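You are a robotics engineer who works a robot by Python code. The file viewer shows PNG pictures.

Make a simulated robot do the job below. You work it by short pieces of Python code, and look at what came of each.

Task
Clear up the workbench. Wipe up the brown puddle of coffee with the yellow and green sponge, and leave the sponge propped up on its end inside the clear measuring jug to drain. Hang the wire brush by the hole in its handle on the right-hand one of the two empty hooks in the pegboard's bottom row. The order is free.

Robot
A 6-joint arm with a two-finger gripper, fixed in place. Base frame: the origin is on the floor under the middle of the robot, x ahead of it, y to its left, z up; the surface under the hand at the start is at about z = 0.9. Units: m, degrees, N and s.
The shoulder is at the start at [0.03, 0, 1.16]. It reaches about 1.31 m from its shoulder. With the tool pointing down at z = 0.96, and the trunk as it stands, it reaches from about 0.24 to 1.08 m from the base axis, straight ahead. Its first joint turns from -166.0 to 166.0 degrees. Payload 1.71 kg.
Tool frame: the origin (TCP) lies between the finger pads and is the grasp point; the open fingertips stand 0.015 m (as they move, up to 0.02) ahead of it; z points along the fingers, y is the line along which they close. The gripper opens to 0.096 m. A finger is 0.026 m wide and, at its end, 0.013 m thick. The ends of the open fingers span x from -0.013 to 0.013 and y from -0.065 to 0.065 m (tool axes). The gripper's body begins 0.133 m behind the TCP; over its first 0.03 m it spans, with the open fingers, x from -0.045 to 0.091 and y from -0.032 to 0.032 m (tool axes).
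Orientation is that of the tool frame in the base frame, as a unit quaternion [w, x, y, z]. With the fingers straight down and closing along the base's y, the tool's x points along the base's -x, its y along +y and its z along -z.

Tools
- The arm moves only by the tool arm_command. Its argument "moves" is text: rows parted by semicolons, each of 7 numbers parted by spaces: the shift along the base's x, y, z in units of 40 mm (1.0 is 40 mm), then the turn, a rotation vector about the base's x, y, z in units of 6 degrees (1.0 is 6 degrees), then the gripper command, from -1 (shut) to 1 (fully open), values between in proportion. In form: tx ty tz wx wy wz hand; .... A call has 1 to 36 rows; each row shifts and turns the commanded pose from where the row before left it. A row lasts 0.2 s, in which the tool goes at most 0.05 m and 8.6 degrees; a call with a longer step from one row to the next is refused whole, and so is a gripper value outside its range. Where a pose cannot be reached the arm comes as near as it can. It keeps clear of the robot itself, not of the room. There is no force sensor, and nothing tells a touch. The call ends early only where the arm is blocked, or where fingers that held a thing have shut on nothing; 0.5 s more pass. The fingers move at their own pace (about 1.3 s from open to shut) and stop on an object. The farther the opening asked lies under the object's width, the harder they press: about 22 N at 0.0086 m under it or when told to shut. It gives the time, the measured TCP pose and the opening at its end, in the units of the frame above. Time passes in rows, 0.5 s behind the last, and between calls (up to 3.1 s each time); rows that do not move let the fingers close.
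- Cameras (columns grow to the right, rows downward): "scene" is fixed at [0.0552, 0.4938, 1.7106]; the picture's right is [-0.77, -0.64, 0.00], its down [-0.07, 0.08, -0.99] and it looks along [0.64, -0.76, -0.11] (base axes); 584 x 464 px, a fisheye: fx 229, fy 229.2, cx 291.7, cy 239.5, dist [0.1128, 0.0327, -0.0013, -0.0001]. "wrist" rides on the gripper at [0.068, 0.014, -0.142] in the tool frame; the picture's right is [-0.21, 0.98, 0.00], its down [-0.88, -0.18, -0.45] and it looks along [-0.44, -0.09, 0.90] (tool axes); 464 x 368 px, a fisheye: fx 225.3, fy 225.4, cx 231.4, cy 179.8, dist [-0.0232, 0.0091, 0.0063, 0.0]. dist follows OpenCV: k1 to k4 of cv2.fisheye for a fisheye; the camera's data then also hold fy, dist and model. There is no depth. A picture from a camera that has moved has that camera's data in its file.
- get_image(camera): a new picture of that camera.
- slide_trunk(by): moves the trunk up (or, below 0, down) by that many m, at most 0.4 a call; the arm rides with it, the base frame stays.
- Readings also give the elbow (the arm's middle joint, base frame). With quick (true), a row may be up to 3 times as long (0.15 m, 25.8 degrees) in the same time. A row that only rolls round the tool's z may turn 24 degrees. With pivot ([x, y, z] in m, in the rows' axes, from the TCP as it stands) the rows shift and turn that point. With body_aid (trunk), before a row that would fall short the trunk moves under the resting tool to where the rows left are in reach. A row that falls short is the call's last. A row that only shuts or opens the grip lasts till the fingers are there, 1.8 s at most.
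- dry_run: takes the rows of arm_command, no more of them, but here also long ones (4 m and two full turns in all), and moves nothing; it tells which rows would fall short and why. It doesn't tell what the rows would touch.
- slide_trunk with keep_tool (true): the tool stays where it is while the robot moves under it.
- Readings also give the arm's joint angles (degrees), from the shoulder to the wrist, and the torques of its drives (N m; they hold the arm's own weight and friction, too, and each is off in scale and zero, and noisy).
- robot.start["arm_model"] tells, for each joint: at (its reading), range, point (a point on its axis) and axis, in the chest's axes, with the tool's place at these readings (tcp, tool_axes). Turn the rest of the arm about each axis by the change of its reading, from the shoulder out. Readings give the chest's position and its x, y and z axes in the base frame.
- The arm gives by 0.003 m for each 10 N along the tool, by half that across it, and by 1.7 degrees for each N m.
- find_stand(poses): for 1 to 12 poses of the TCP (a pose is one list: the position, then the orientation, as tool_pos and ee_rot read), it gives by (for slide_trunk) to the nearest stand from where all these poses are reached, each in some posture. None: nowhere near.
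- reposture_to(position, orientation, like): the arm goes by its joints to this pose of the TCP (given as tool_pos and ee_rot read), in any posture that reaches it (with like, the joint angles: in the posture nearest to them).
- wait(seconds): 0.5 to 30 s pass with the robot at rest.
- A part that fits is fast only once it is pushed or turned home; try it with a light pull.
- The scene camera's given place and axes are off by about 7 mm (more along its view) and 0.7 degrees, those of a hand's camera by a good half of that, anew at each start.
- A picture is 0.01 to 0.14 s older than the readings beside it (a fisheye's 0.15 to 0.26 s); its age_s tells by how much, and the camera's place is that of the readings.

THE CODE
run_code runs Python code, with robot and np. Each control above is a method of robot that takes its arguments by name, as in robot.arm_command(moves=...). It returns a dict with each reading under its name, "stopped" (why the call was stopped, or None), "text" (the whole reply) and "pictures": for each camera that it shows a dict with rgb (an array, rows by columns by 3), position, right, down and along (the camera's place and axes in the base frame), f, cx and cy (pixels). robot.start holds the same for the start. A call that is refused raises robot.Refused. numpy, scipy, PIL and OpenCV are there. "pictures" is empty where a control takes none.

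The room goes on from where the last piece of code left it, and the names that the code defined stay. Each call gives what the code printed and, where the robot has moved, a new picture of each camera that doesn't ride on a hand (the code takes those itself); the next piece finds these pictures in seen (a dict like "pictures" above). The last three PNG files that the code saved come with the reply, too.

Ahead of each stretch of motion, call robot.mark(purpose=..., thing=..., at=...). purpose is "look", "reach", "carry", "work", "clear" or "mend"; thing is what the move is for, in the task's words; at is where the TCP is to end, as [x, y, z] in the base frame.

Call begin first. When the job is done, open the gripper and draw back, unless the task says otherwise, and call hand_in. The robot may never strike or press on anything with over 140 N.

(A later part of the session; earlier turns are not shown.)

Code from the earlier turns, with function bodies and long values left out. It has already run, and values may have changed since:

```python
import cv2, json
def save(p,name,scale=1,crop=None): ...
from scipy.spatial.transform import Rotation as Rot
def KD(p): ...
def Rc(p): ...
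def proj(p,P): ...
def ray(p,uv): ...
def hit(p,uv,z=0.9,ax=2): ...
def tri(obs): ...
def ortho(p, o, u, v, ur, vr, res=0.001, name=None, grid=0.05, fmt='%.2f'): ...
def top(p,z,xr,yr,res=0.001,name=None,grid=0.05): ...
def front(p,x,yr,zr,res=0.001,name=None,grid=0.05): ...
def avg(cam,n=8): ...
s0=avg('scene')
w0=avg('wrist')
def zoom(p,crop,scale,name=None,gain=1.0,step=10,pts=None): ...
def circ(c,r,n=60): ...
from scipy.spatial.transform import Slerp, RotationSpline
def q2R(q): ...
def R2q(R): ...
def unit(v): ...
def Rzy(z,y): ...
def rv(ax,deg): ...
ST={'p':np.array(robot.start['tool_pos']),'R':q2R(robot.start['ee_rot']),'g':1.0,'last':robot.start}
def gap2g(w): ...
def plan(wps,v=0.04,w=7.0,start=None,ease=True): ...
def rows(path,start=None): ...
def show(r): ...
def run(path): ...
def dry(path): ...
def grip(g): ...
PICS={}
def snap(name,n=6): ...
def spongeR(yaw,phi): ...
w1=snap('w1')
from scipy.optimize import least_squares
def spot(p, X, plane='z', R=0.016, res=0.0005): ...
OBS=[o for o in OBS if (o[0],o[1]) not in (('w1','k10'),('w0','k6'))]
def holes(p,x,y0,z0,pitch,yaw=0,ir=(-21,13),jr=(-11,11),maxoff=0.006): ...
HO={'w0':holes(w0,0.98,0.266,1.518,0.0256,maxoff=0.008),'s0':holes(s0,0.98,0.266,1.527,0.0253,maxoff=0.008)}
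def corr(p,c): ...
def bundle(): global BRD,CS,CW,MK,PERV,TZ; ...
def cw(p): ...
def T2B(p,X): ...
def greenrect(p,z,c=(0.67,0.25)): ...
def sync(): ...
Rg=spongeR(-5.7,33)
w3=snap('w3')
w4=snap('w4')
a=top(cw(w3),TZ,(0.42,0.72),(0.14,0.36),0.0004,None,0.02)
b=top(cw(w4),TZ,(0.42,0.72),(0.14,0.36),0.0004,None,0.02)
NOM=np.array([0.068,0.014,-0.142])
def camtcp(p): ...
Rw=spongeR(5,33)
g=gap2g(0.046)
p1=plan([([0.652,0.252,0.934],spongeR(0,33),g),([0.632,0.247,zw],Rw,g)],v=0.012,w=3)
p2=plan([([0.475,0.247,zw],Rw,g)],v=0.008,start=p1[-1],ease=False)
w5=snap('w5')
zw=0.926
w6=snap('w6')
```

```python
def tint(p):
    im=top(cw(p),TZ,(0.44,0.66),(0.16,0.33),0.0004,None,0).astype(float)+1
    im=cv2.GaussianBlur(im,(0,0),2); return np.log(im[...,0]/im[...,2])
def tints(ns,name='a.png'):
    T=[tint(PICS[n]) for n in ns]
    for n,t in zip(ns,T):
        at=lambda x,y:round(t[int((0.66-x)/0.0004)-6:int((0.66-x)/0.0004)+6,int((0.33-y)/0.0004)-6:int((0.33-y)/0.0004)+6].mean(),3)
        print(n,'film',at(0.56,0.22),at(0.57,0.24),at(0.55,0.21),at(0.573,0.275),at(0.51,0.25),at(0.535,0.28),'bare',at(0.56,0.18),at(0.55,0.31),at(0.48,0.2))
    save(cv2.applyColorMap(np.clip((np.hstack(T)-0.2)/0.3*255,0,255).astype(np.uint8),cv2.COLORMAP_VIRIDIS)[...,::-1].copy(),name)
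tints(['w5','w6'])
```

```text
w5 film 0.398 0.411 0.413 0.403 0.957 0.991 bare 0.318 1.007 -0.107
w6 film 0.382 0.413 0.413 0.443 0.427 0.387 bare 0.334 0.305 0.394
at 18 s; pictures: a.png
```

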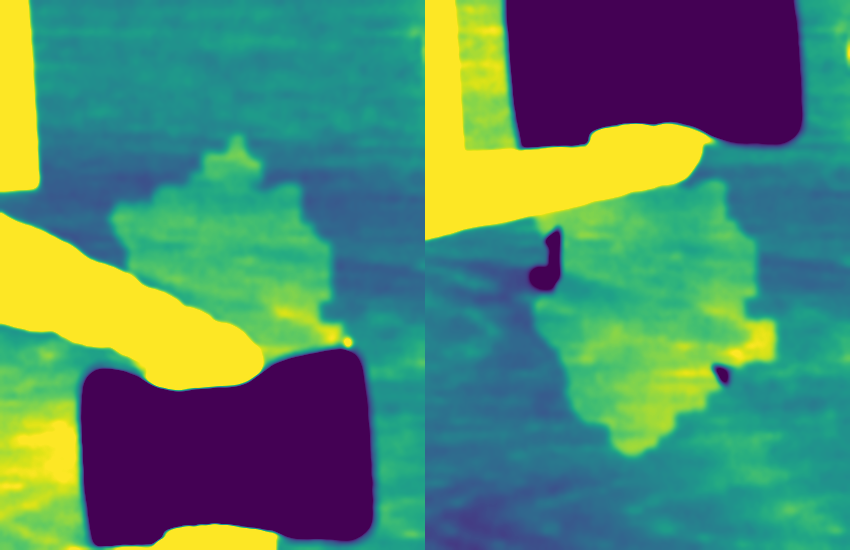

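```python
zw=0.9235
robot.mark(purpose='work',thing='brown puddle of coffee',at=[0.47,0.252,zw])
run(plan([([0.622,0.248,zw],Rw),([0.56,0.252,zw],Rw),([0.52,0.256,zw],Rw),([0.47,0.252,zw],Rw)],v=0.007))
w7=snap('w7'); print(camtcp(w7)); save(w7,'b.png',2); tints(['w5','w7'])
```

```text
t 23.0 stopped None pos [0.4709, 0.2532, 0.9275] gap 0.048 err mm [0.9 1.2 4. ] deg [-0.05 -0.04 -0.  ]
  joints [-43.5, 34.9, 0.0, 156.9, -27.5, 109.3, -56.0] tq [-0.71, -28.31, -0.45, -5.46, 0.56, 0.59, 0.24] trunk [-0.327, 0.063]
[0.4708 0.2532 0.9269]
w5 film 0.398 0.411 0.413 0.403 0.957 0.991 bare 0.318 1.007 -0.107
w7 film 0.355 0.358 0.353 0.347 0.906 0.898 bare 0.314 0.979 -0.097
at 23 s; pictures: scene, b.png, a.png
```

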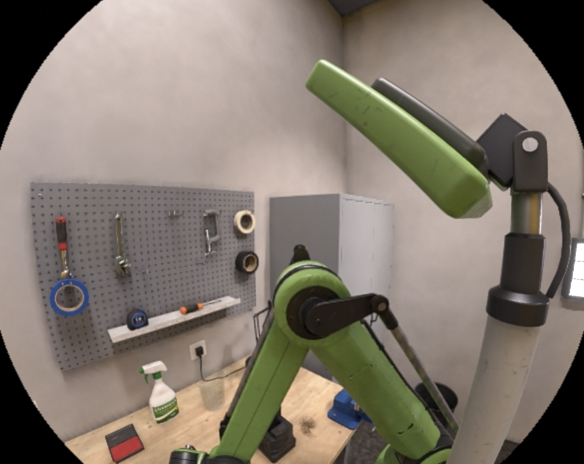

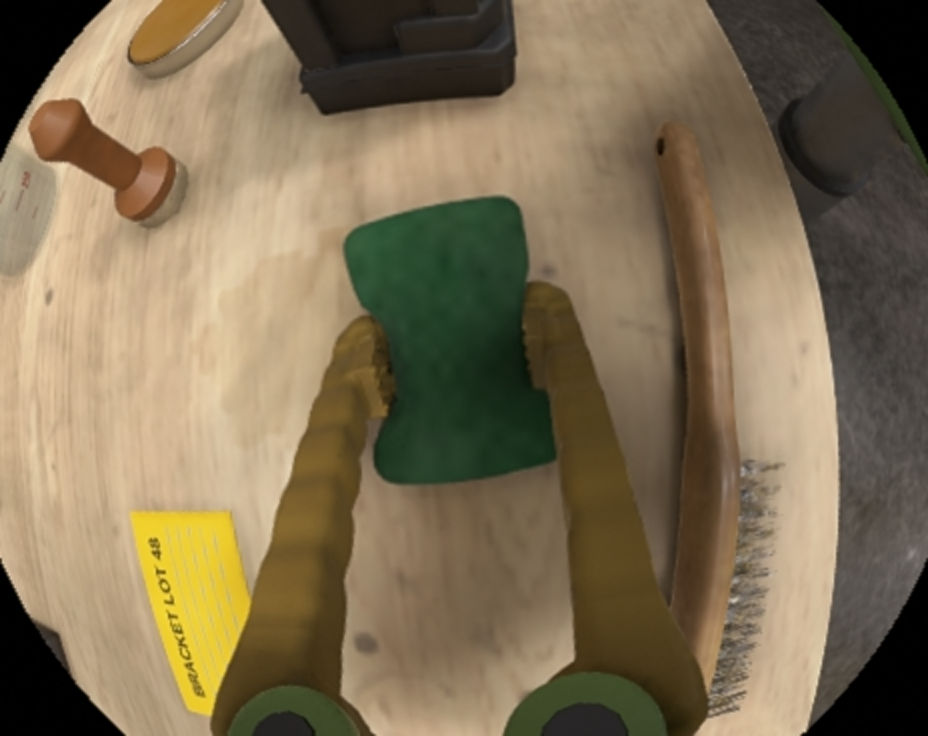

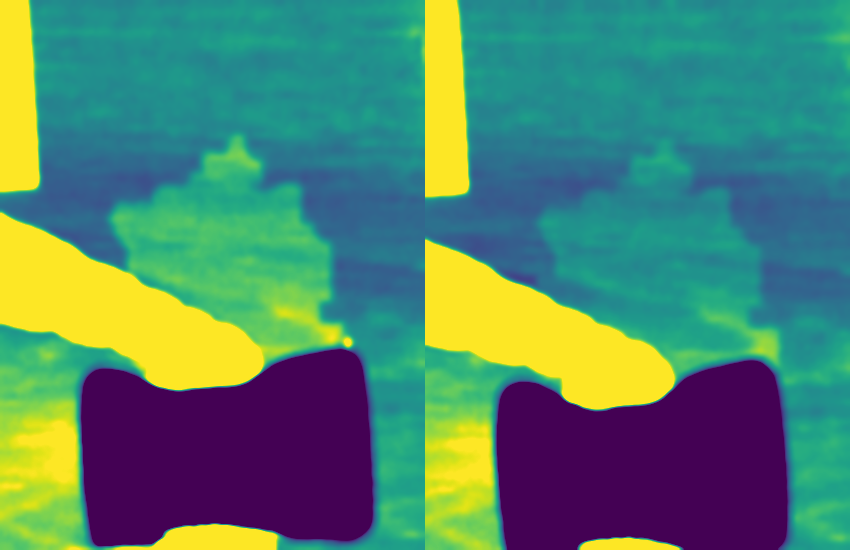

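```python
robot.mark(purpose='work',thing='brown puddle of coffee',at=[0.47,0.252,zw])
pa=plan([([0.485,0.234,zw],Rw),([0.55,0.235,zw],Rw),([0.615,0.245,zw],Rw)],v=0.008)
pb=plan([([0.56,0.253,zw],Rw),([0.52,0.255,zw],Rw),([0.47,0.252,zw],Rw)],v=0.008,start=pa[-1])
run(pa); w8=snap('w8'); run(pb)
w9=snap('w9'); print(camtcp(w8),camtcp(w9)); save(np.hstack([w8['rgb'],w9['rgb']]),'b.png',1.6); tints(['w7','w8','w9'])
```

```text
t 27.7 stopped None pos [0.6143, 0.2472, 0.9261] gap 0.048 err mm [-0.7  2.2  2.6] deg [-0.17  0.36 -0.04]
  joints [-34.6, 41.1, 0.0, 147.5, -29.8, 105.4, -64.3] tq [0.48, -32.28, -0.46, -9.05, -0.3, -0.87, 0.27] trunk [-0.327, 0.063]
t 32.0 stopped None pos [0.4708, 0.2529, 0.9277] gap 0.048 err mm [0.8 0.9 4.2] deg [-0.15  0.05  0.05]
  joints [-43.4, 34.9, 0.0, 156.8, -27.5, 109.3, -56.1] tq [-0.08, -28.61, -0.46, -5.65, 0.37, 0.54, 0.21] trunk [-0.327, 0.063]
[0.6143 0.2472 0.927 ] [0.4708 0.2532 0.9277]
w7 film 0.355 0.358 0.353 0.347 0.906 0.898 bare 0.314 0.979 -0.097
w8 film 0.344 0.926 0.364 1.077 0.372 0.169 bare 0.335 0.932 0.393
w9 film 0.323 0.316 0.317 0.309 0.905 0.89 bare 0.313 0.979 -0.117
at 32 s; pictures: scene, b.png, a.png
```

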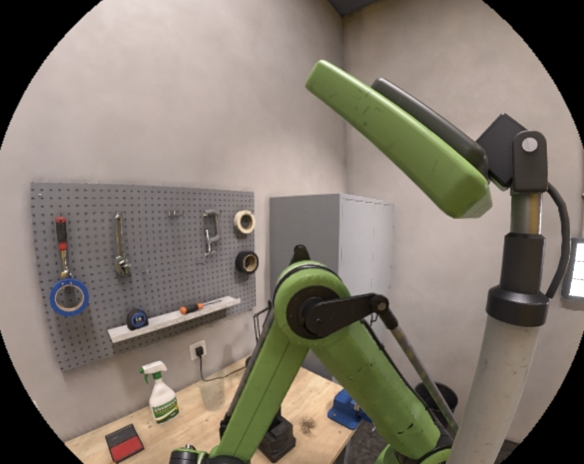

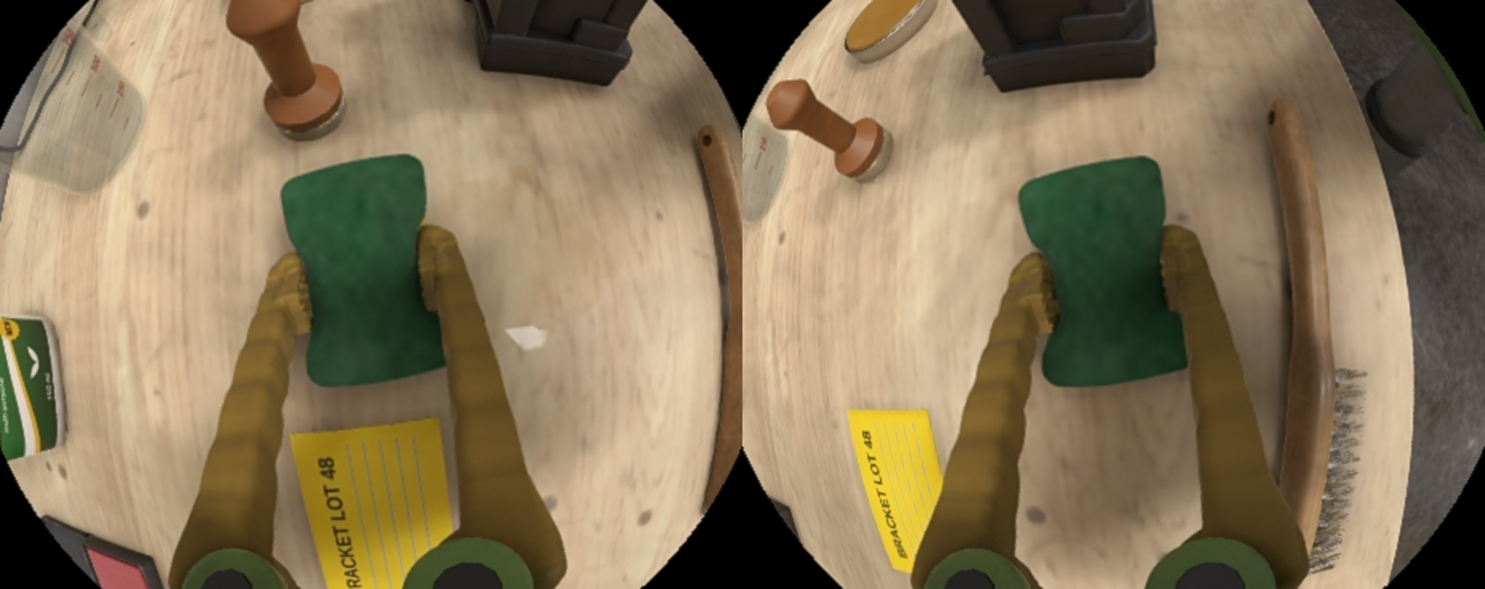

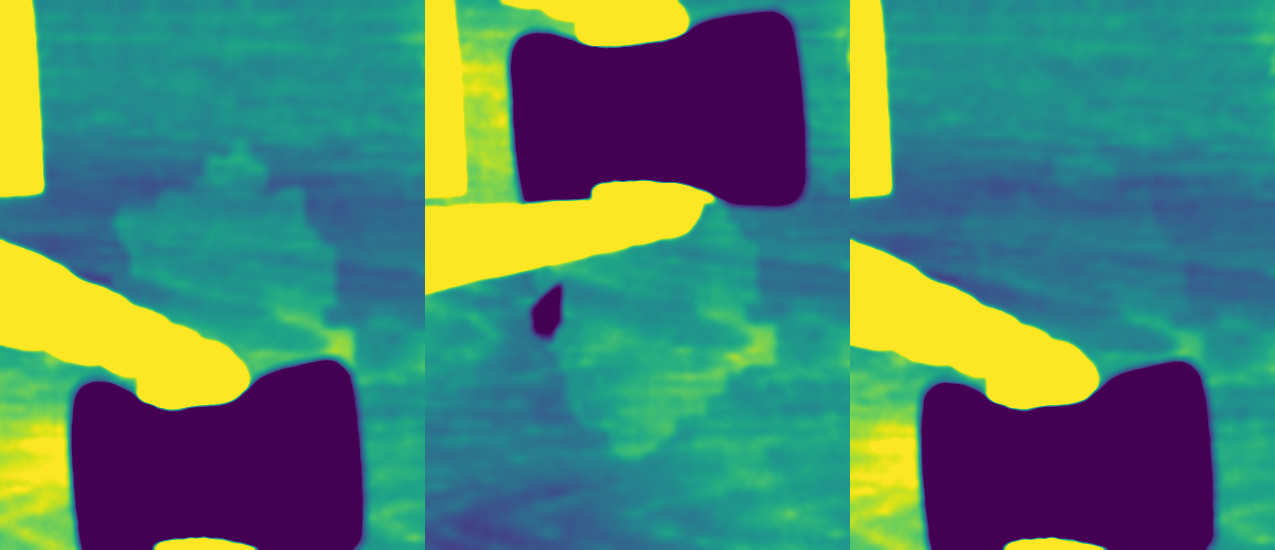

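```python
cs0=corr(s0,CS)
print('stamp top',tri([(cw(w1),(217.5,140)),(cw(w5),(31,66)),(cs0,(230.3,414.3))]))
print('holder post',tri([(cw(w1),(277,69)),(cw(w0),(266,83.3)),(cs0,(259,417.5))]))
def boxpts(lo,hi,st=0.012):
    ax=[np.linspace(a,b,max(2,int((b-a)/st)+1)) for a,b in zip(lo,hi)]; return np.stack(np.meshgrid(*ax),-1).reshape(-1,3)
def dbox(P,lo,hi): 
    d=np.maximum(np.array(lo)-P,P-np.array(hi)); return np.linalg.norm(np.maximum(d,0),axis=1)+np.minimum(d.max(1),0)
def dcyl(P,c,r,z1):
    a=np.hypot(P[:,0]-c[0],P[:,1]-c[1])-r; b=P[:,2]-z1; return np.hypot(np.maximum(a,0),np.maximum(b,0))+np.minimum(np.maximum(a,b),0)
OB={'table':lambda P:P[:,2]-0.905,'stamp':lambda P:dcyl(P,(0.642,0.137),0.024,0.99),'holder':lambda P:dbox(P,(0.42,0.0,0.9),(0.535,0.128,1.05)),
'holder2':lambda P:dbox(P,(0.43,0.52,0.9),(0.55,0.65,1.05)),'jug':lambda P:dcyl(P,(0.82,0.107),0.06,1.055),'spray':lambda P:dbox(P,(0.86,0.23,0.9),(0.93,0.37,1.17)),'stamp2':lambda P:dcyl(P,(0.735,0.535),0.03,0.99),'wall':lambda P:0.97-P[:,0]}
BODY=boxpts((-0.045,-0.035,-0.18),(0.095,0.035,-0.133))
def parts(p,R,held=None):
    wc=p-R.apply([0,0,0.252]); rad=unit([wc[0]-0.03,wc[1],0])
    d={'body':(p+R.apply(BODY),0),'wrist':(wc[None],0.06),'wbase':((wc-0.1*rad)[None],0.07)}
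    if held is not None: d['held']=(p+R.apply(held),0)
    return d
def clear(path,held=None,lim=0.06):
    best={}
    for i,(p,R,*_) in enumerate(path):
        for a,(P,r) in parts(np.array(p),R,held).items():
            for b,f in OB.items():
                d=f(P).min()-r
                if d<best.get((a,b),(9,))[0]: best[(a,b)]=(round(float(d),3),i)
    print({k:v for k,v in best.items() if v[0]<lim})
SPG=Rg.inv().apply(rv([0,0,1],-5.7).apply(boxpts((-0.033,-0.048,-0.015),(0.033,0.048,0.015)))+[0,-0.0046,-0.011])
Rs=spongeR(-80,-57); ps=np.array([0.745,0.31,0.957])
pa=plan([([0.49,0.238,zw],Rw),([0.55,0.238,zw],Rw),([0.63,0.243,zw],Rw)],v=0.010)
sl=Slerp([0,1],Rot.concatenate([Rw,Rs]))
pb=plan([([0.655,0.247,0.95],Rw),([0.72,0.275,1.0],sl(0.45)),(ps+[0,0,0.018],Rs)],v=0.025,w=7.5,start=pa[-1])
clear(pb,SPG); print(len(pa),len(pb)); r=dry([pa[-1]]+pb+[(ps-[0,0,0.004],Rs),(ps-Rs.apply([0,0,0.035])+[0,0,0.02],Rs)])
```

```text
stamp top (array([0.6379, 0.1387, 0.995 ]), [[-0.8, -0.3], [-2.6, 1.1], [0.5, 0.7]])
holder post (array([0.5166, 0.1083, 1.0515]), [[0.3, 0.2], [-0.3, -0.1], [-0.2, -0.1]])
{('wbase', 'holder'): (0.046, 18), ('held', 'table'): (0.001, 0), ('held', 'stamp'): (0.03, 0)}
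18 19
every row is in reach
at 32 s; pictures: scene
```

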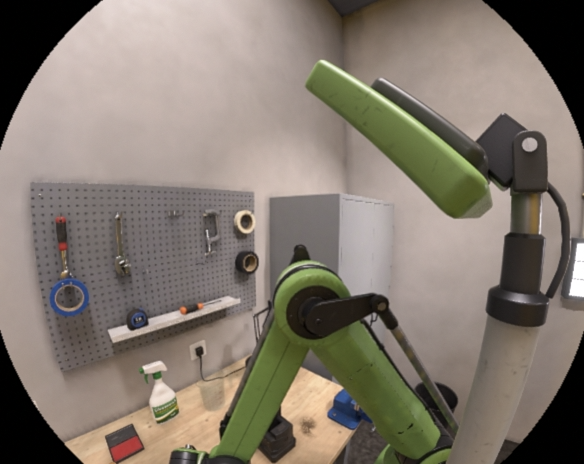

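```python
robot.mark(purpose='work',thing='brown puddle of coffee',at=[0.63,0.243,zw])
run(pa); w10=snap('w10'); save(w10,'b.png',2); tints(['w6','w8','w10'])
```

```text
t 36.0 stopped None pos [0.63, 0.2456, 0.927] gap 0.048 err mm [0.  2.6 3.5] deg [-0.22  0.42 -0.14]
  joints [-33.7, 41.8, 0.0, 146.4, -30.0, 104.9, -65.1] tq [0.04, -32.44, -0.75, -9.29, -0.32, -0.78, 0.28] trunk [-0.327, 0.063]
w6 film 0.382 0.413 0.413 0.443 0.427 0.387 bare 0.334 0.305 0.394
w8 film 0.344 0.926 0.364 1.077 0.372 0.169 bare 0.335 0.932 0.393
w10 film 0.307 0.328 0.33 1.041 0.329 0.31 bare 0.33 0.306 0.401
at 36 s; pictures: scene, b.png, a.png
```

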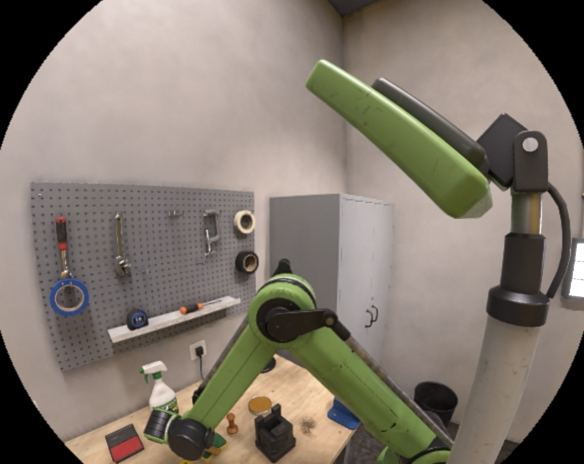

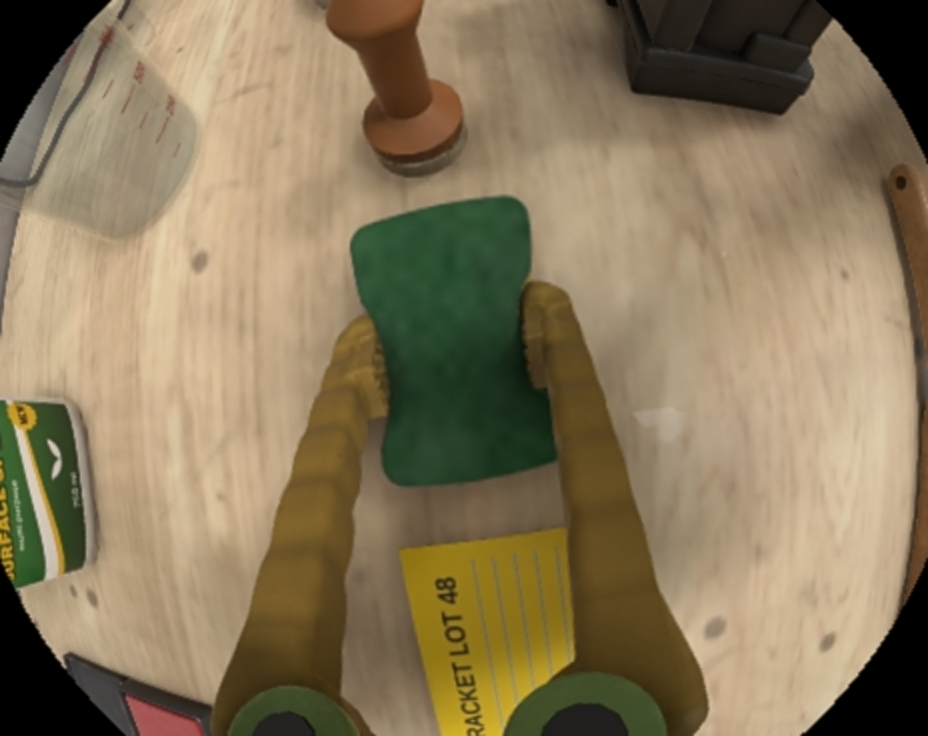

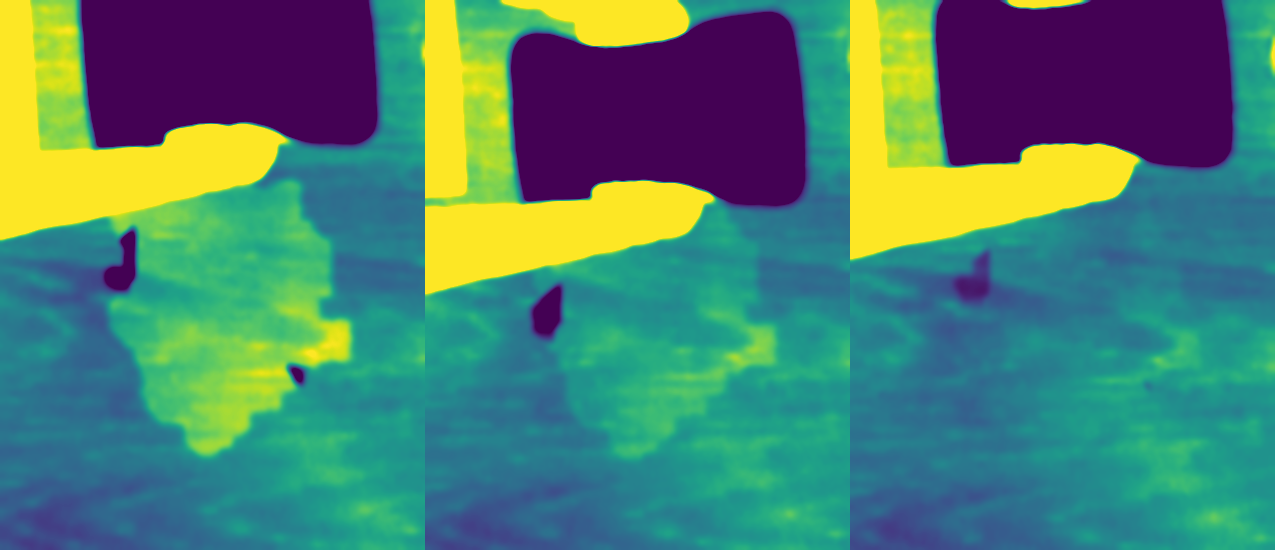

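```python
robot.mark(purpose='carry',thing='yellow and green sponge',at=ps.tolist())
run(pb); w11=snap('w11'); print(camtcp(w11)-ST['p']); save(w11,'a.png',2.3)
s2=avg('scene'); zoom(s2,(130,370,290,464),7,'b.png')
```

```text
t 40.2 stopped None pos [0.7453, 0.3112, 0.9773] gap 0.048 err mm [0.3 1.2 2.3] deg [0.3  0.29 0.23]
  joints [-29.1, 37.4, 0.0, 160.0, -27.0, 36.8, 32.6] tq [0.13, -31.38, -0.6, -7.65, -0.14, -1.07, 0.25] trunk [-0.327, 0.063]
[0.0007 0.0014 0.0031]
at 40 s; pictures: scene, a.png, b.png
```

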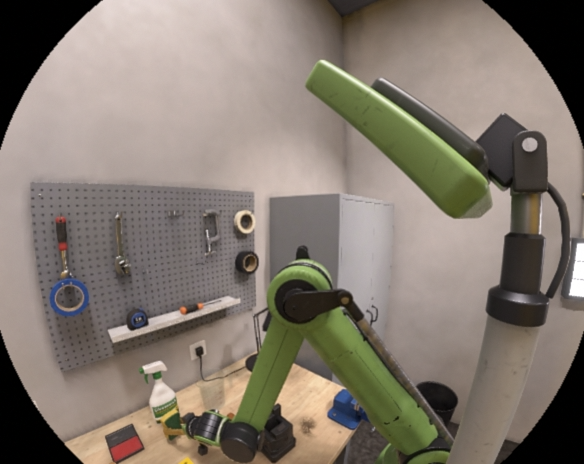

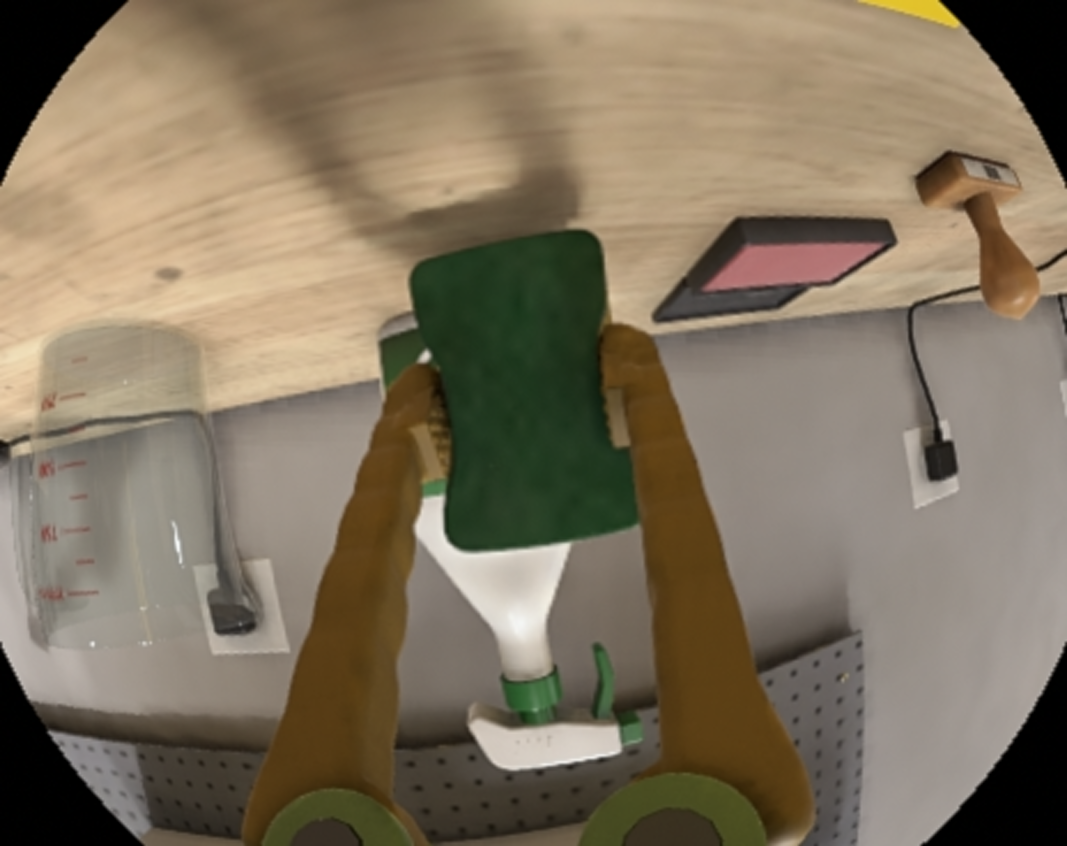

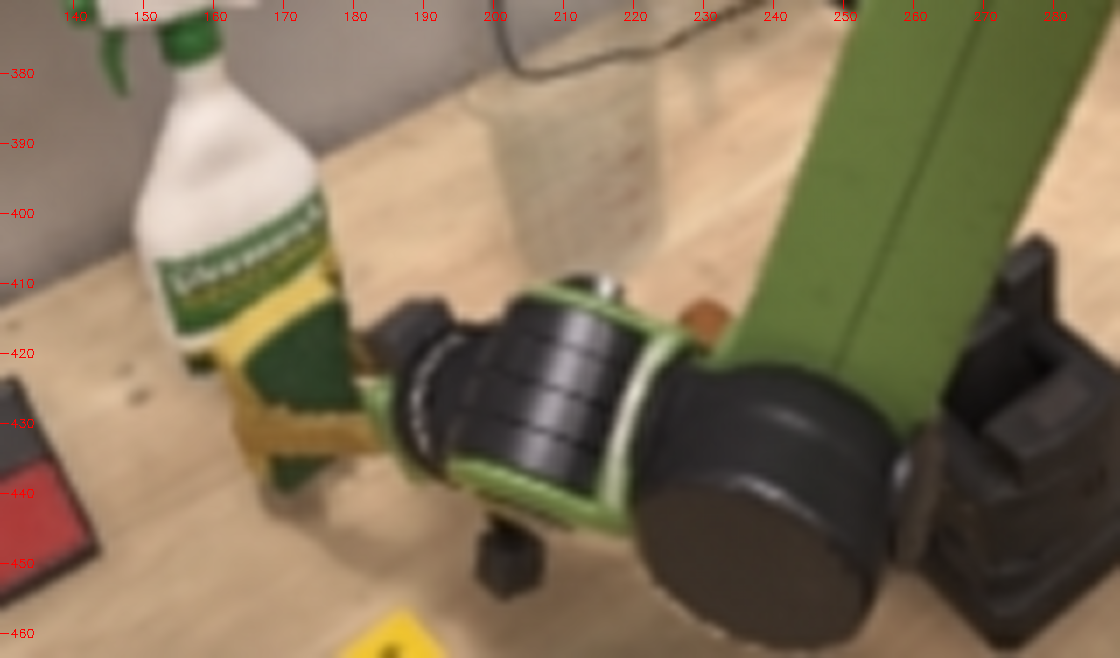

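```python
def addmarks(n,ks,R=0.006):
    global OBS
    OBS=[o for o in OBS if o[0]!=n]
    for k in ks:
        uv,X,amp,e=spot(cw(PICS[n]),np.r_[MK[k],TZ],R=R); d=(X[:2]-MK[k])*1000
        ok=amp>20 and amp<150 and e<amp*0.15 and np.abs(d).max()<12
        print(n,k,d.round(1),round(amp),round(e,1),ok)
        if ok: OBS.append((n,k,uv))
addmarks('w11',['k1'],0.012)
for n in ('w3','w4','w6','w8','w10'): addmarks(n,['k1','k2','k3','k6','k7'])
for n in ('w5','w7','w9'): addmarks(n,['k1','k2'])
HO['w11']=holes(cw(w11),*BRD,jr=(-12,-7),maxoff=0.008); print(len(HO['w11']))
import inspect
SIGR,SIGT=0.12,0.0005
def bundle():
    global CW,CS,TZ,BRD,MK,PERV
    ks=sorted({o[1] for o in OBS}); names=sorted({o[0] for o in OBS}|set(HO)); wn=[n for n in names if n[0]=='w']
    x0=np.r_[CW,CS,TZ,BRD,np.array([MK[k] for k in ks]).ravel(),np.zeros(6*len(wn))]
    o2=18+2*len(ks)
    def res(x):
        C={n:corr(PICS[n],x[:6]+x[o2+6*wn.index(n):o2+6*wn.index(n)+6] if n[0]=='w' else x[6:12]) for n in names}; r=[]
        for n,k,uv in OBS:
            i=18+2*ks.index(k); r+=list((proj(C[n],[x[i],x[i+1],x[12]])-uv)/0.1)
        for n,h in HO.items():
            if not h: continue
            ij=np.array([a[:2] for a in h]); P=np.stack([x[13]+x[17]*ij[:,0]*x[16],x[14]+ij[:,0]*x[16],x[15]+ij[:,1]*x[16]],1)
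            r+=list(((proj(C[n],P)-np.array([a[2] for a in h]))/0.25).ravel())
        r+=list(x[:3]/np.radians(0.4))+list(x[3:6]/0.003)+list(x[6:9]/np.radians(0.7))+list(x[9:12]/0.007)
        r+=list((x[o2:].reshape(-1,6)/np.r_[[np.radians(SIGR)]*3,[SIGT]*3]).ravel())
        return np.array(r)
    s=least_squares(res,x0,loss='soft_l1',x_scale=0.001,max_nfev=15); x=s.x; sd=np.sqrt(np.diag(np.linalg.inv(s.jac.T@s.jac)))
    CW,CS,TZ,BRD=x[:6],x[6:12],x[12],x[13:18]; MK={k:x[18+2*i:20+2*i] for i,k in enumerate(ks)}; PERV=dict(zip(wn,x[o2:].reshape(-1,6)))
    print('rms',np.std(s.fun[:2*len(OBS)]),np.std(s.fun[2*len(OBS):]))
    print('wrist deg',np.degrees(x[:3]),np.degrees(sd[:3]),'mm',x[3:6]*1000,sd[3:6]*1000);print('scene',np.degrees(x[6:9]),x[9:12]*1000);print('table',x[12],sd[12],'board',BRD,BRD[3]*1000,sd[13:18])
    for n in wn: print(n,np.degrees(PERV[n][:3]).round(2),(PERV[n][3:]*1000).round(1))
bundle()
def cv_(n): return corr(PICS[n],CW+PERV.get(n,0)) if n[0]=='w' else corr(PICS[n],CS)
nrm=rv([0,0,1],10).apply([1,0,0]); tng=rv([0,0,1],10).apply([0,1,0]); tcp=camtcp(w11)
o=np.r_[tcp[:2],0]-nrm*0.004
ortho(cv_('w11'),o,tng,[0,0,1],(0.07,-0.07),(1.04,0.89),0.0002,'a.png',0.01)
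```

```text
w11 k1 [-12.7   7.9] 71 5.5 False
w3 k1 [-0.8 -1.2] 72 5.8 True
w3 k2 [-0.2 -1.5] 67 4.3 True
w3 k3 [ 0.  -1.5] 81 4.6 True
w3 k6 [-1.3 -1.5] 75 5.5 True
w3 k7 [-0.  -1.1] 41 2.5 True
w4 k1 [-0.6 -1.1] 70 5.6 True
w4 k2 [-1.2 -0.6] 65 4.2 True
w4 k3 [-1.6 -0.3] 79 4.5 True
w4 k6 [-0.9 -0.9] 72 5.2 True
w4 k7 [-1.7 -1.2] 40 2.4 True
w6 k1 [ 1.5 -0.2] 72 5.7 True
w6 k2 [ 1.1 -0.3] 64 4.5 True
w6 k3 [ 1.  -0.3] 80 4.6 True
w6 k6 [1.4 0.1] 73 5.1 True
w6 k7 [ 1.1 -0.6] 41 2.6 True
w8 k1 [-0.7 -0.6] 74 5.6 True
w8 k2 [ 17.3 -35.7] 1915 12.7 False
w8 k3 [-0.3 -0.2] 81 4.7 True
w8 k6 [-0.4 -0.9] 74 4.9 True
w8 k7 [-0.3 -0.4] 41 2.6 True
w10 k1 [-0.1  0.4] 70 5.5 True
w10 k2 [-2.1  1.4] 61 6.8 True
w10 k3 [-2.6  1.7] 77 4.5 True
w10 k6 [0.5 1.9] 71 4.8 True
w10 k7 [-2.2  0.1] 40 2.7 True
w5 k1 [ 0.1 -0.5] 73 5.2 True
w5 k2 [ 0.4 -0. ] 53 3.5 True
w7 k1 [-2.3 -2. ] 72 4.7 True
w7 k2 [-2.3 -1.6] 47 14.3 False
w9 k1 [-2.9 -1.4] 71 4.7 True
w9 k2 [-2.3 -0.8] 49 11.3 False
11
rms 0.6106670751124312 0.5607618773480959
wrist deg [0.0805 0.1687 0.1039] [0.0654 0.0553 0.1137] mm [4.8227 3.286  0.9905] [0.8035 0.8057 2.2811]
scene [-0.4122 -0.0199 -0.0768] [ 0.5308 -0.6871  2.0234]
table 0.905491023472995 0.0021834820023505677 board [0.9724 0.2652 1.5238 0.0253 0.0016] 25.31628906584336 [0.0012 0.0014 0.0022 0.     0.002 ]
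w0 [ 0.01  0.03 -0.01] [ 0.  -0.1 -0.3]
w1 [ 0.03 -0.02  0.03] [ 0.3 -0.3  1.5]
w10 [0.05 0.   0.08] [-0.8 -1.2  1.4]
w11 [-0.06  0.01  0.02] [ 0.1  1.7 -0.4]
w2 [ 0.03  0.03 -0.01] [ 0.2 -0.9 -0.3]
w3 [-0.02  0.02 -0.01] [-0.1  0.5 -0.5]
w4 [-0.03 -0.05  0.  ] [-0.1  0.3  0.4]
w5 [ 0.02 -0.01 -0.03] [ 0.5 -0.4  0.3]
w6 [0.01 0.04 0.06] [ 1.4 -0.6  0.1]
w7 [-0.02 -0.03 -0.03] [-0.5  1.3 -0.5]
w8 [ 0.02 -0.02 -0.06] [-0.1 -0.2 -0. ]
w9 [-0.02 -0.03 -0.03] [-0.7  0.9 -0.7]
at 40 s; pictures: a.png
```

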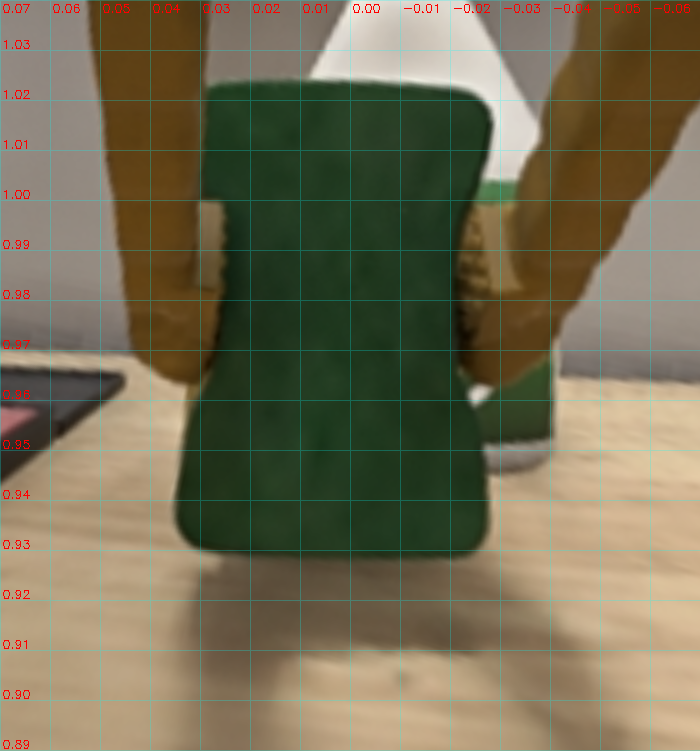

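```python
uv,X,amp,e=spot(cw(w11),np.r_[MK['k1']+[-0.012,0.007],TZ],R=0.01); print(uv); OBS.append(('w11','k1',uv))
SIGR,SIGT=0.05,0.0008
HO['w11']=holes(cv_('w11'),*BRD,jr=(-12,-7),maxoff=0.008); print(len(HO['w11']))
bundle()
ortho(cv_('w11'),o,tng,[0,0,1],(0.07,-0.07),(1.04,0.89),0.0002,'a.png',0.01)
```

```text
[ 73.0531 118.731 ]
9
rms 0.5482252089796733 0.5365629003997713
wrist deg [0.1245 0.177  0.0443] [0.0484 0.0422 0.0828] mm [4.9021 3.788  2.5257] [1.0234 0.9381 1.6902]
scene [-0.4384 -0.0382 -0.1016] [ 0.5687 -0.3248  2.0709]
table 0.9037489462178174 0.001808362888133363 board [0.9725 0.2654 1.5228 0.0253 0.0009] 25.323795642429268 [0.0017 0.0012 0.0016 0.0001 0.0015]
w0 [-0.03  0.04  0.  ] [-0.2 -0.7 -0.8]
w1 [ 0.03 -0.03  0.04] [ 0.4 -0.2  1.5]
w10 [0.04 0.01 0.09] [-1.  -1.2  1.5]
w11 [-0.01  0.02 -0.1 ] [0.8 3.  0.1]
w2 [ 0.02  0.04 -0.  ] [ 0.1 -0.8 -0.2]
w3 [-0.03  0.02 -0.01] [-0.1  0.5 -0.4]
w4 [-0.04 -0.07  0.01] [-0.1  0.3  0.5]
w5 [ 0.02 -0.01 -0.03] [ 0.5 -0.5  0.3]
w6 [0.   0.02 0.07] [ 1.4 -0.6  0.1]
w7 [-0.01 -0.02 -0.02] [-0.5  1.2 -0.5]
w8 [ 0.02 -0.02 -0.05] [-0.1 -0.1  0. ]
w9 [-0.01 -0.02 -0.01] [-0.7  0.9 -0.8]
at 40 s; pictures: a.png
```

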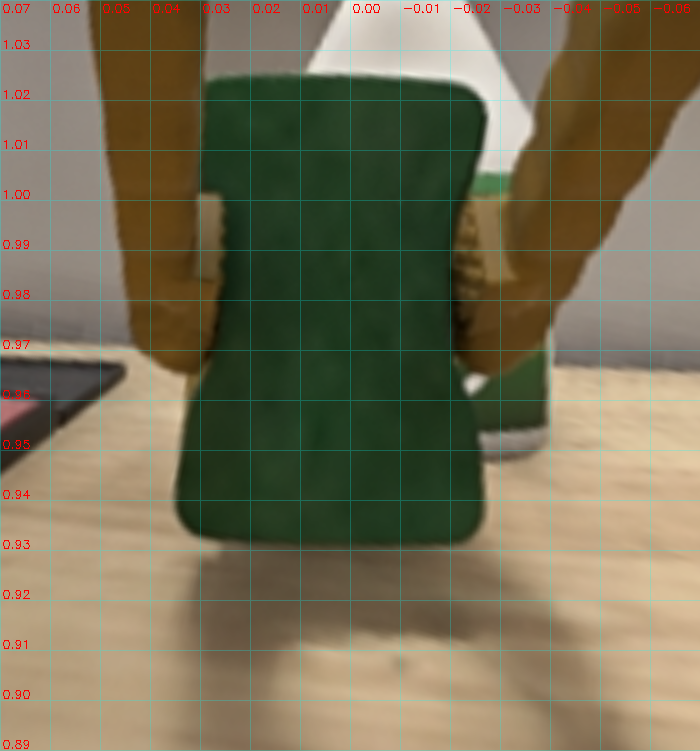

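```python
ps=np.array([0.745,0.31,0.9475])
robot.mark(purpose='carry',thing='yellow and green sponge',at=ps.tolist())
run(plan([(ps,Rs)],v=0.009)); w12=snap('w12'); print(camtcp(w12)-ST['p']); save(w12,'a.png',2.3)
ortho(cw(w12),o,tng,[0,0,1],(0.07,-0.07),(1.02,0.87),0.0002,'b.png',0.01)
```

```text
t 41.4 stopped None pos [0.746, 0.31, 0.949] gap 0.048 err mm [1.  0.  1.5] deg [0.24 0.29 0.33]
  joints [-29.0, 41.0, 0.0, 163.1, -26.8, 36.8, 32.4] tq [0.13, -31.47, -0.61, -6.62, -0.02, -0.65, 0.21] trunk [-0.327, 0.063]
[0.0019 0.0013 0.0025]
at 41 s; pictures: scene, a.png, b.png
```

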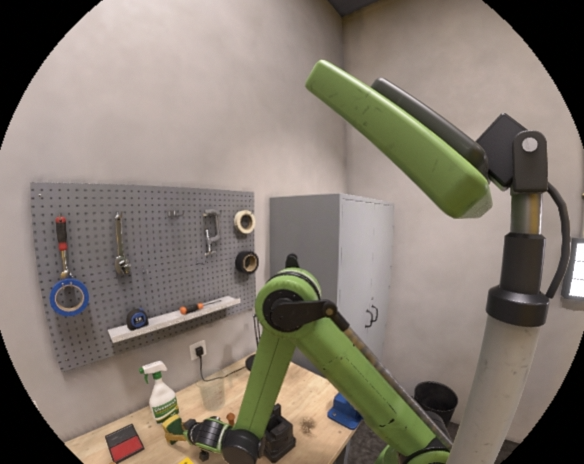

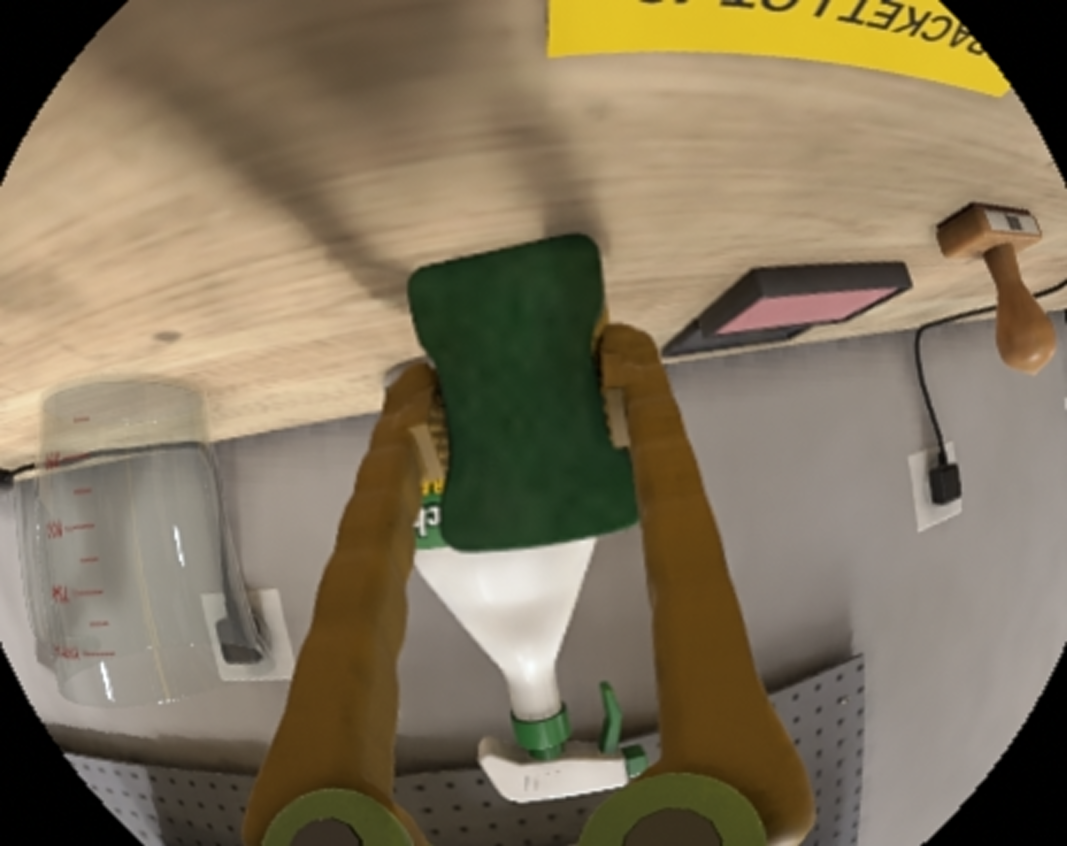

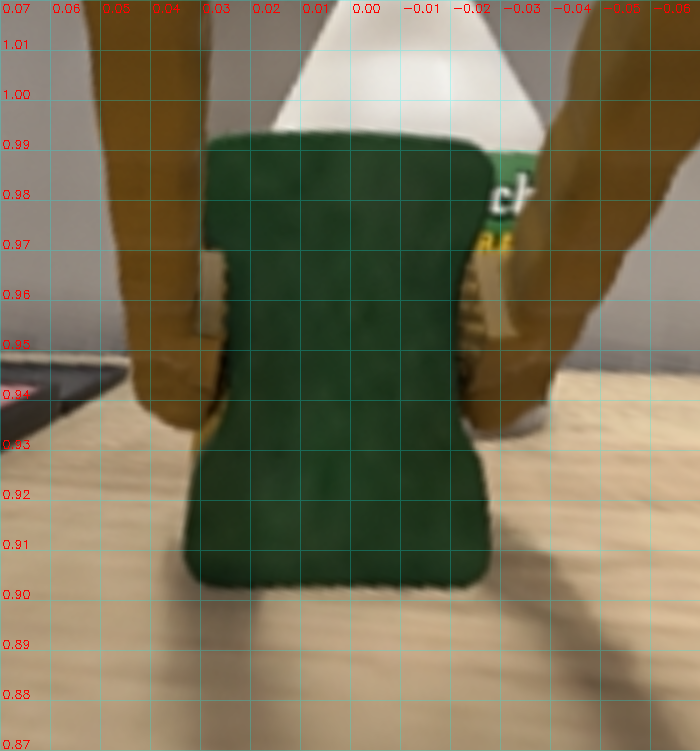

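```python
R2=spongeR(10,0); sc=np.array([0.757,0.315,0.95]); pre2=np.array([0.756,0.314,1.045])
def fing(gap):
    P=[]
    for s in(-1,1):
        for z in np.linspace(-0.13,0.02,16):
            yi=gap/2+(0.015-gap/2)*(-z/0.13)
            for x in(-0.013,0.013):
                for y in(yi,yi+0.018): P.append([x,s*y,z])
    return np.array(P)
OB['sponge']=lambda P:dbox(rv([0,0,1],-10).apply(P-sc),(-0.015,-0.033,-0.05),(0.015,0.033,0.05))
g1=gap2g(0.086)
pa=[(ps,Rs,gap2g(w)) for w in (0.054,0.061,0.070,0.086)]
sl=Slerp([0,1],Rot.concatenate([Rs,R2]))
pb=plan([(ps-Rs.apply([0,0,0.035])+[0,0,0.008],Rs,g1),([0.715,0.305,1.035],sl(0.25),g1),([0.735,0.31,1.06],sl(0.7),gap2g(0.07)),(pre2,R2,gap2g(0.06))],v=0.025,w=7.5,start=pa[-1])
clear(pb,fing(0.086),0.05); r=dry(pb)
robot.mark(purpose='clear',thing='yellow and green sponge',at=ps.tolist())
run([pa[1],pa[3]]); w13=snap('w13'); save(w13,'a.png',2)
```

```text
{('body', 'table'): (0.042, 0), ('wbase', 'holder'): (0.034, 0), ('held', 'table'): (0.027, 0), ('held', 'spray'): (0.037, 16), ('held', 'sponge'): (0.007, 0)}
every row is in reach
t 42.8 stopped None pos [0.746, 0.3102, 0.9491] gap 0.0863 err mm [1.  0.2 1.6] deg [0.33 0.45 0.38]
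  joints [-29.0, 40.9, 0.0, 163.0, -26.6, 36.8, 32.2] tq [-0.09, -31.58, -0.57, -7.02, -0.26, -1.07, 0.27] trunk [-0.327, 0.063]
at 43 s; pictures: scene, a.png
```

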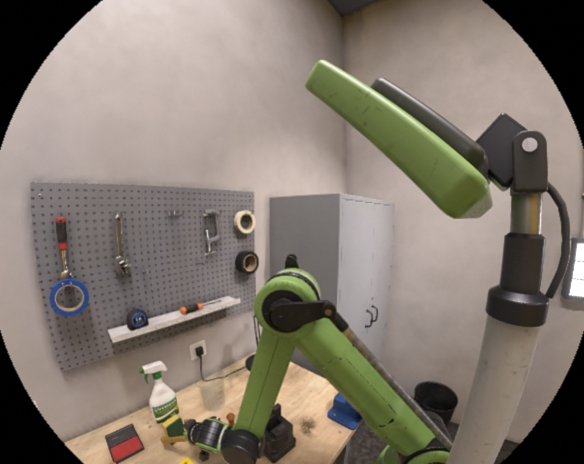

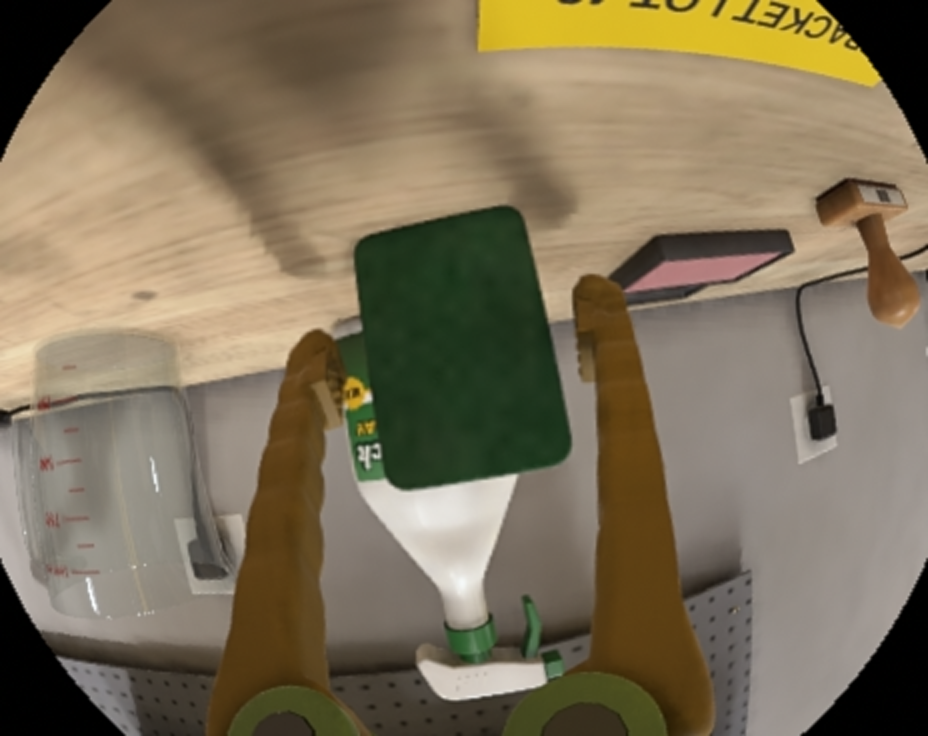

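```python
robot.mark(purpose='reach',thing='yellow and green sponge',at=[0.757,0.315,0.987])
run(pb); w14=snap('w14'); print(camtcp(w14)-ST['p']); save(w14,'a.png',2.3)
addmarks('w14',['k1','k2','k3','k6','k7'])
for n in ('w12','w13'):
    uv,X,amp,e=spot(cw(PICS[n]),hit(cw(PICS[n]),(72.3,146.5),TZ),R=0.01); print(n,uv,X,amp,e); OBS.append((n,'k1',uv))
bundle()
top(cv_('w14'),TZ+0.095,(0.70,0.82),(0.25,0.38),0.0002,'b.png',0.01)
```

```text
t 46.7 stopped None pos [0.7559, 0.3131, 1.0473] gap 0.0597 err mm [-0.1 -0.9  2.3] deg [-0.03  0.32  0.14]
  joints [-24.0, 35.6, 0.0, 123.6, -0.3, 89.5, -76.0] tq [-0.37, -36.79, -0.62, -14.3, 0.15, -0.27, 0.28] trunk [-0.327, 0.063]
[-0.0003  0.0006  0.0031]
w14 k1 [-0.  -3.8] 59 4.7 True
w14 k2 [-1.1 -3.7] 67 3.5 True
w14 k3 [-1.7 -3.6] 81 4.1 True
w14 k6 [-0.7 -2.7] 68 10.0 True
w14 k7 [-2.1 -4.5] 39 2.2 True
w12 [ 72.3548 145.9653] [0.7506 0.1883 0.9037] 69.96726190216111 5.229983968393672
w13 [ 71.9219 147.3694] [0.7545 0.184  0.9037] 68.55043310381318 4.900483186730394
rms 0.6694650808407977 0.5438867764526799
wrist deg [0.1354 0.1649 0.0216] [0.046  0.0413 0.0691] mm [4.8045 4.3226 3.6149] [1.0096 0.6798 1.1466]
scene [-0.4535 -0.0452 -0.1145] [0.3763 0.0867 2.349 ]
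table 0.9025827655905097 0.0010666080774622663 board [0.9732 0.2654 1.5219 0.0253 0.0007] 25.33394320728677 [0.0013 0.0011 0.0013 0.     0.0013]
w0 [-0.01  0.05  0.01] [-0.2 -0.8 -1.2]
w1 [ 0.03 -0.02  0.02] [ 0.4 -0.4  1.2]
w10 [0.04 0.02 0.08] [-0.9 -1.4  1.4]
w11 [-0.01  0.03 -0.06] [ 0.8  1.5 -0.4]
w12 [-0.01 -0.01 -0.01] [-0.7  1.7 -0.3]
w13 [0. 0. 0.] [ 0.3 -0.4  0.2]
w14 [-0.05 -0.06  0.07] [-0.3  1.8  2.1]
w2 [ 0.02  0.03 -0.02] [ 0.2 -0.9 -0.4]
w3 [-0.02  0.01 -0.02] [-0.   0.4 -0.6]
w4 [-0.02 -0.05 -0.01] [-0.1  0.2  0.4]
w5 [ 0.02 -0.01 -0.02] [ 0.6 -0.8  0.3]
w6 [0.01 0.03 0.05] [ 1.4 -0.8  0. ]
w7 [-0.01 -0.01 -0.02] [-0.5  0.9 -0.5]
w8 [ 0.02 -0.01 -0.07] [-0.1 -0.4 -0.1]
w9 [-0.01 -0.02 -0.01] [-0.7  0.6 -0.8]
at 47 s; pictures: scene, a.png, b.png
```

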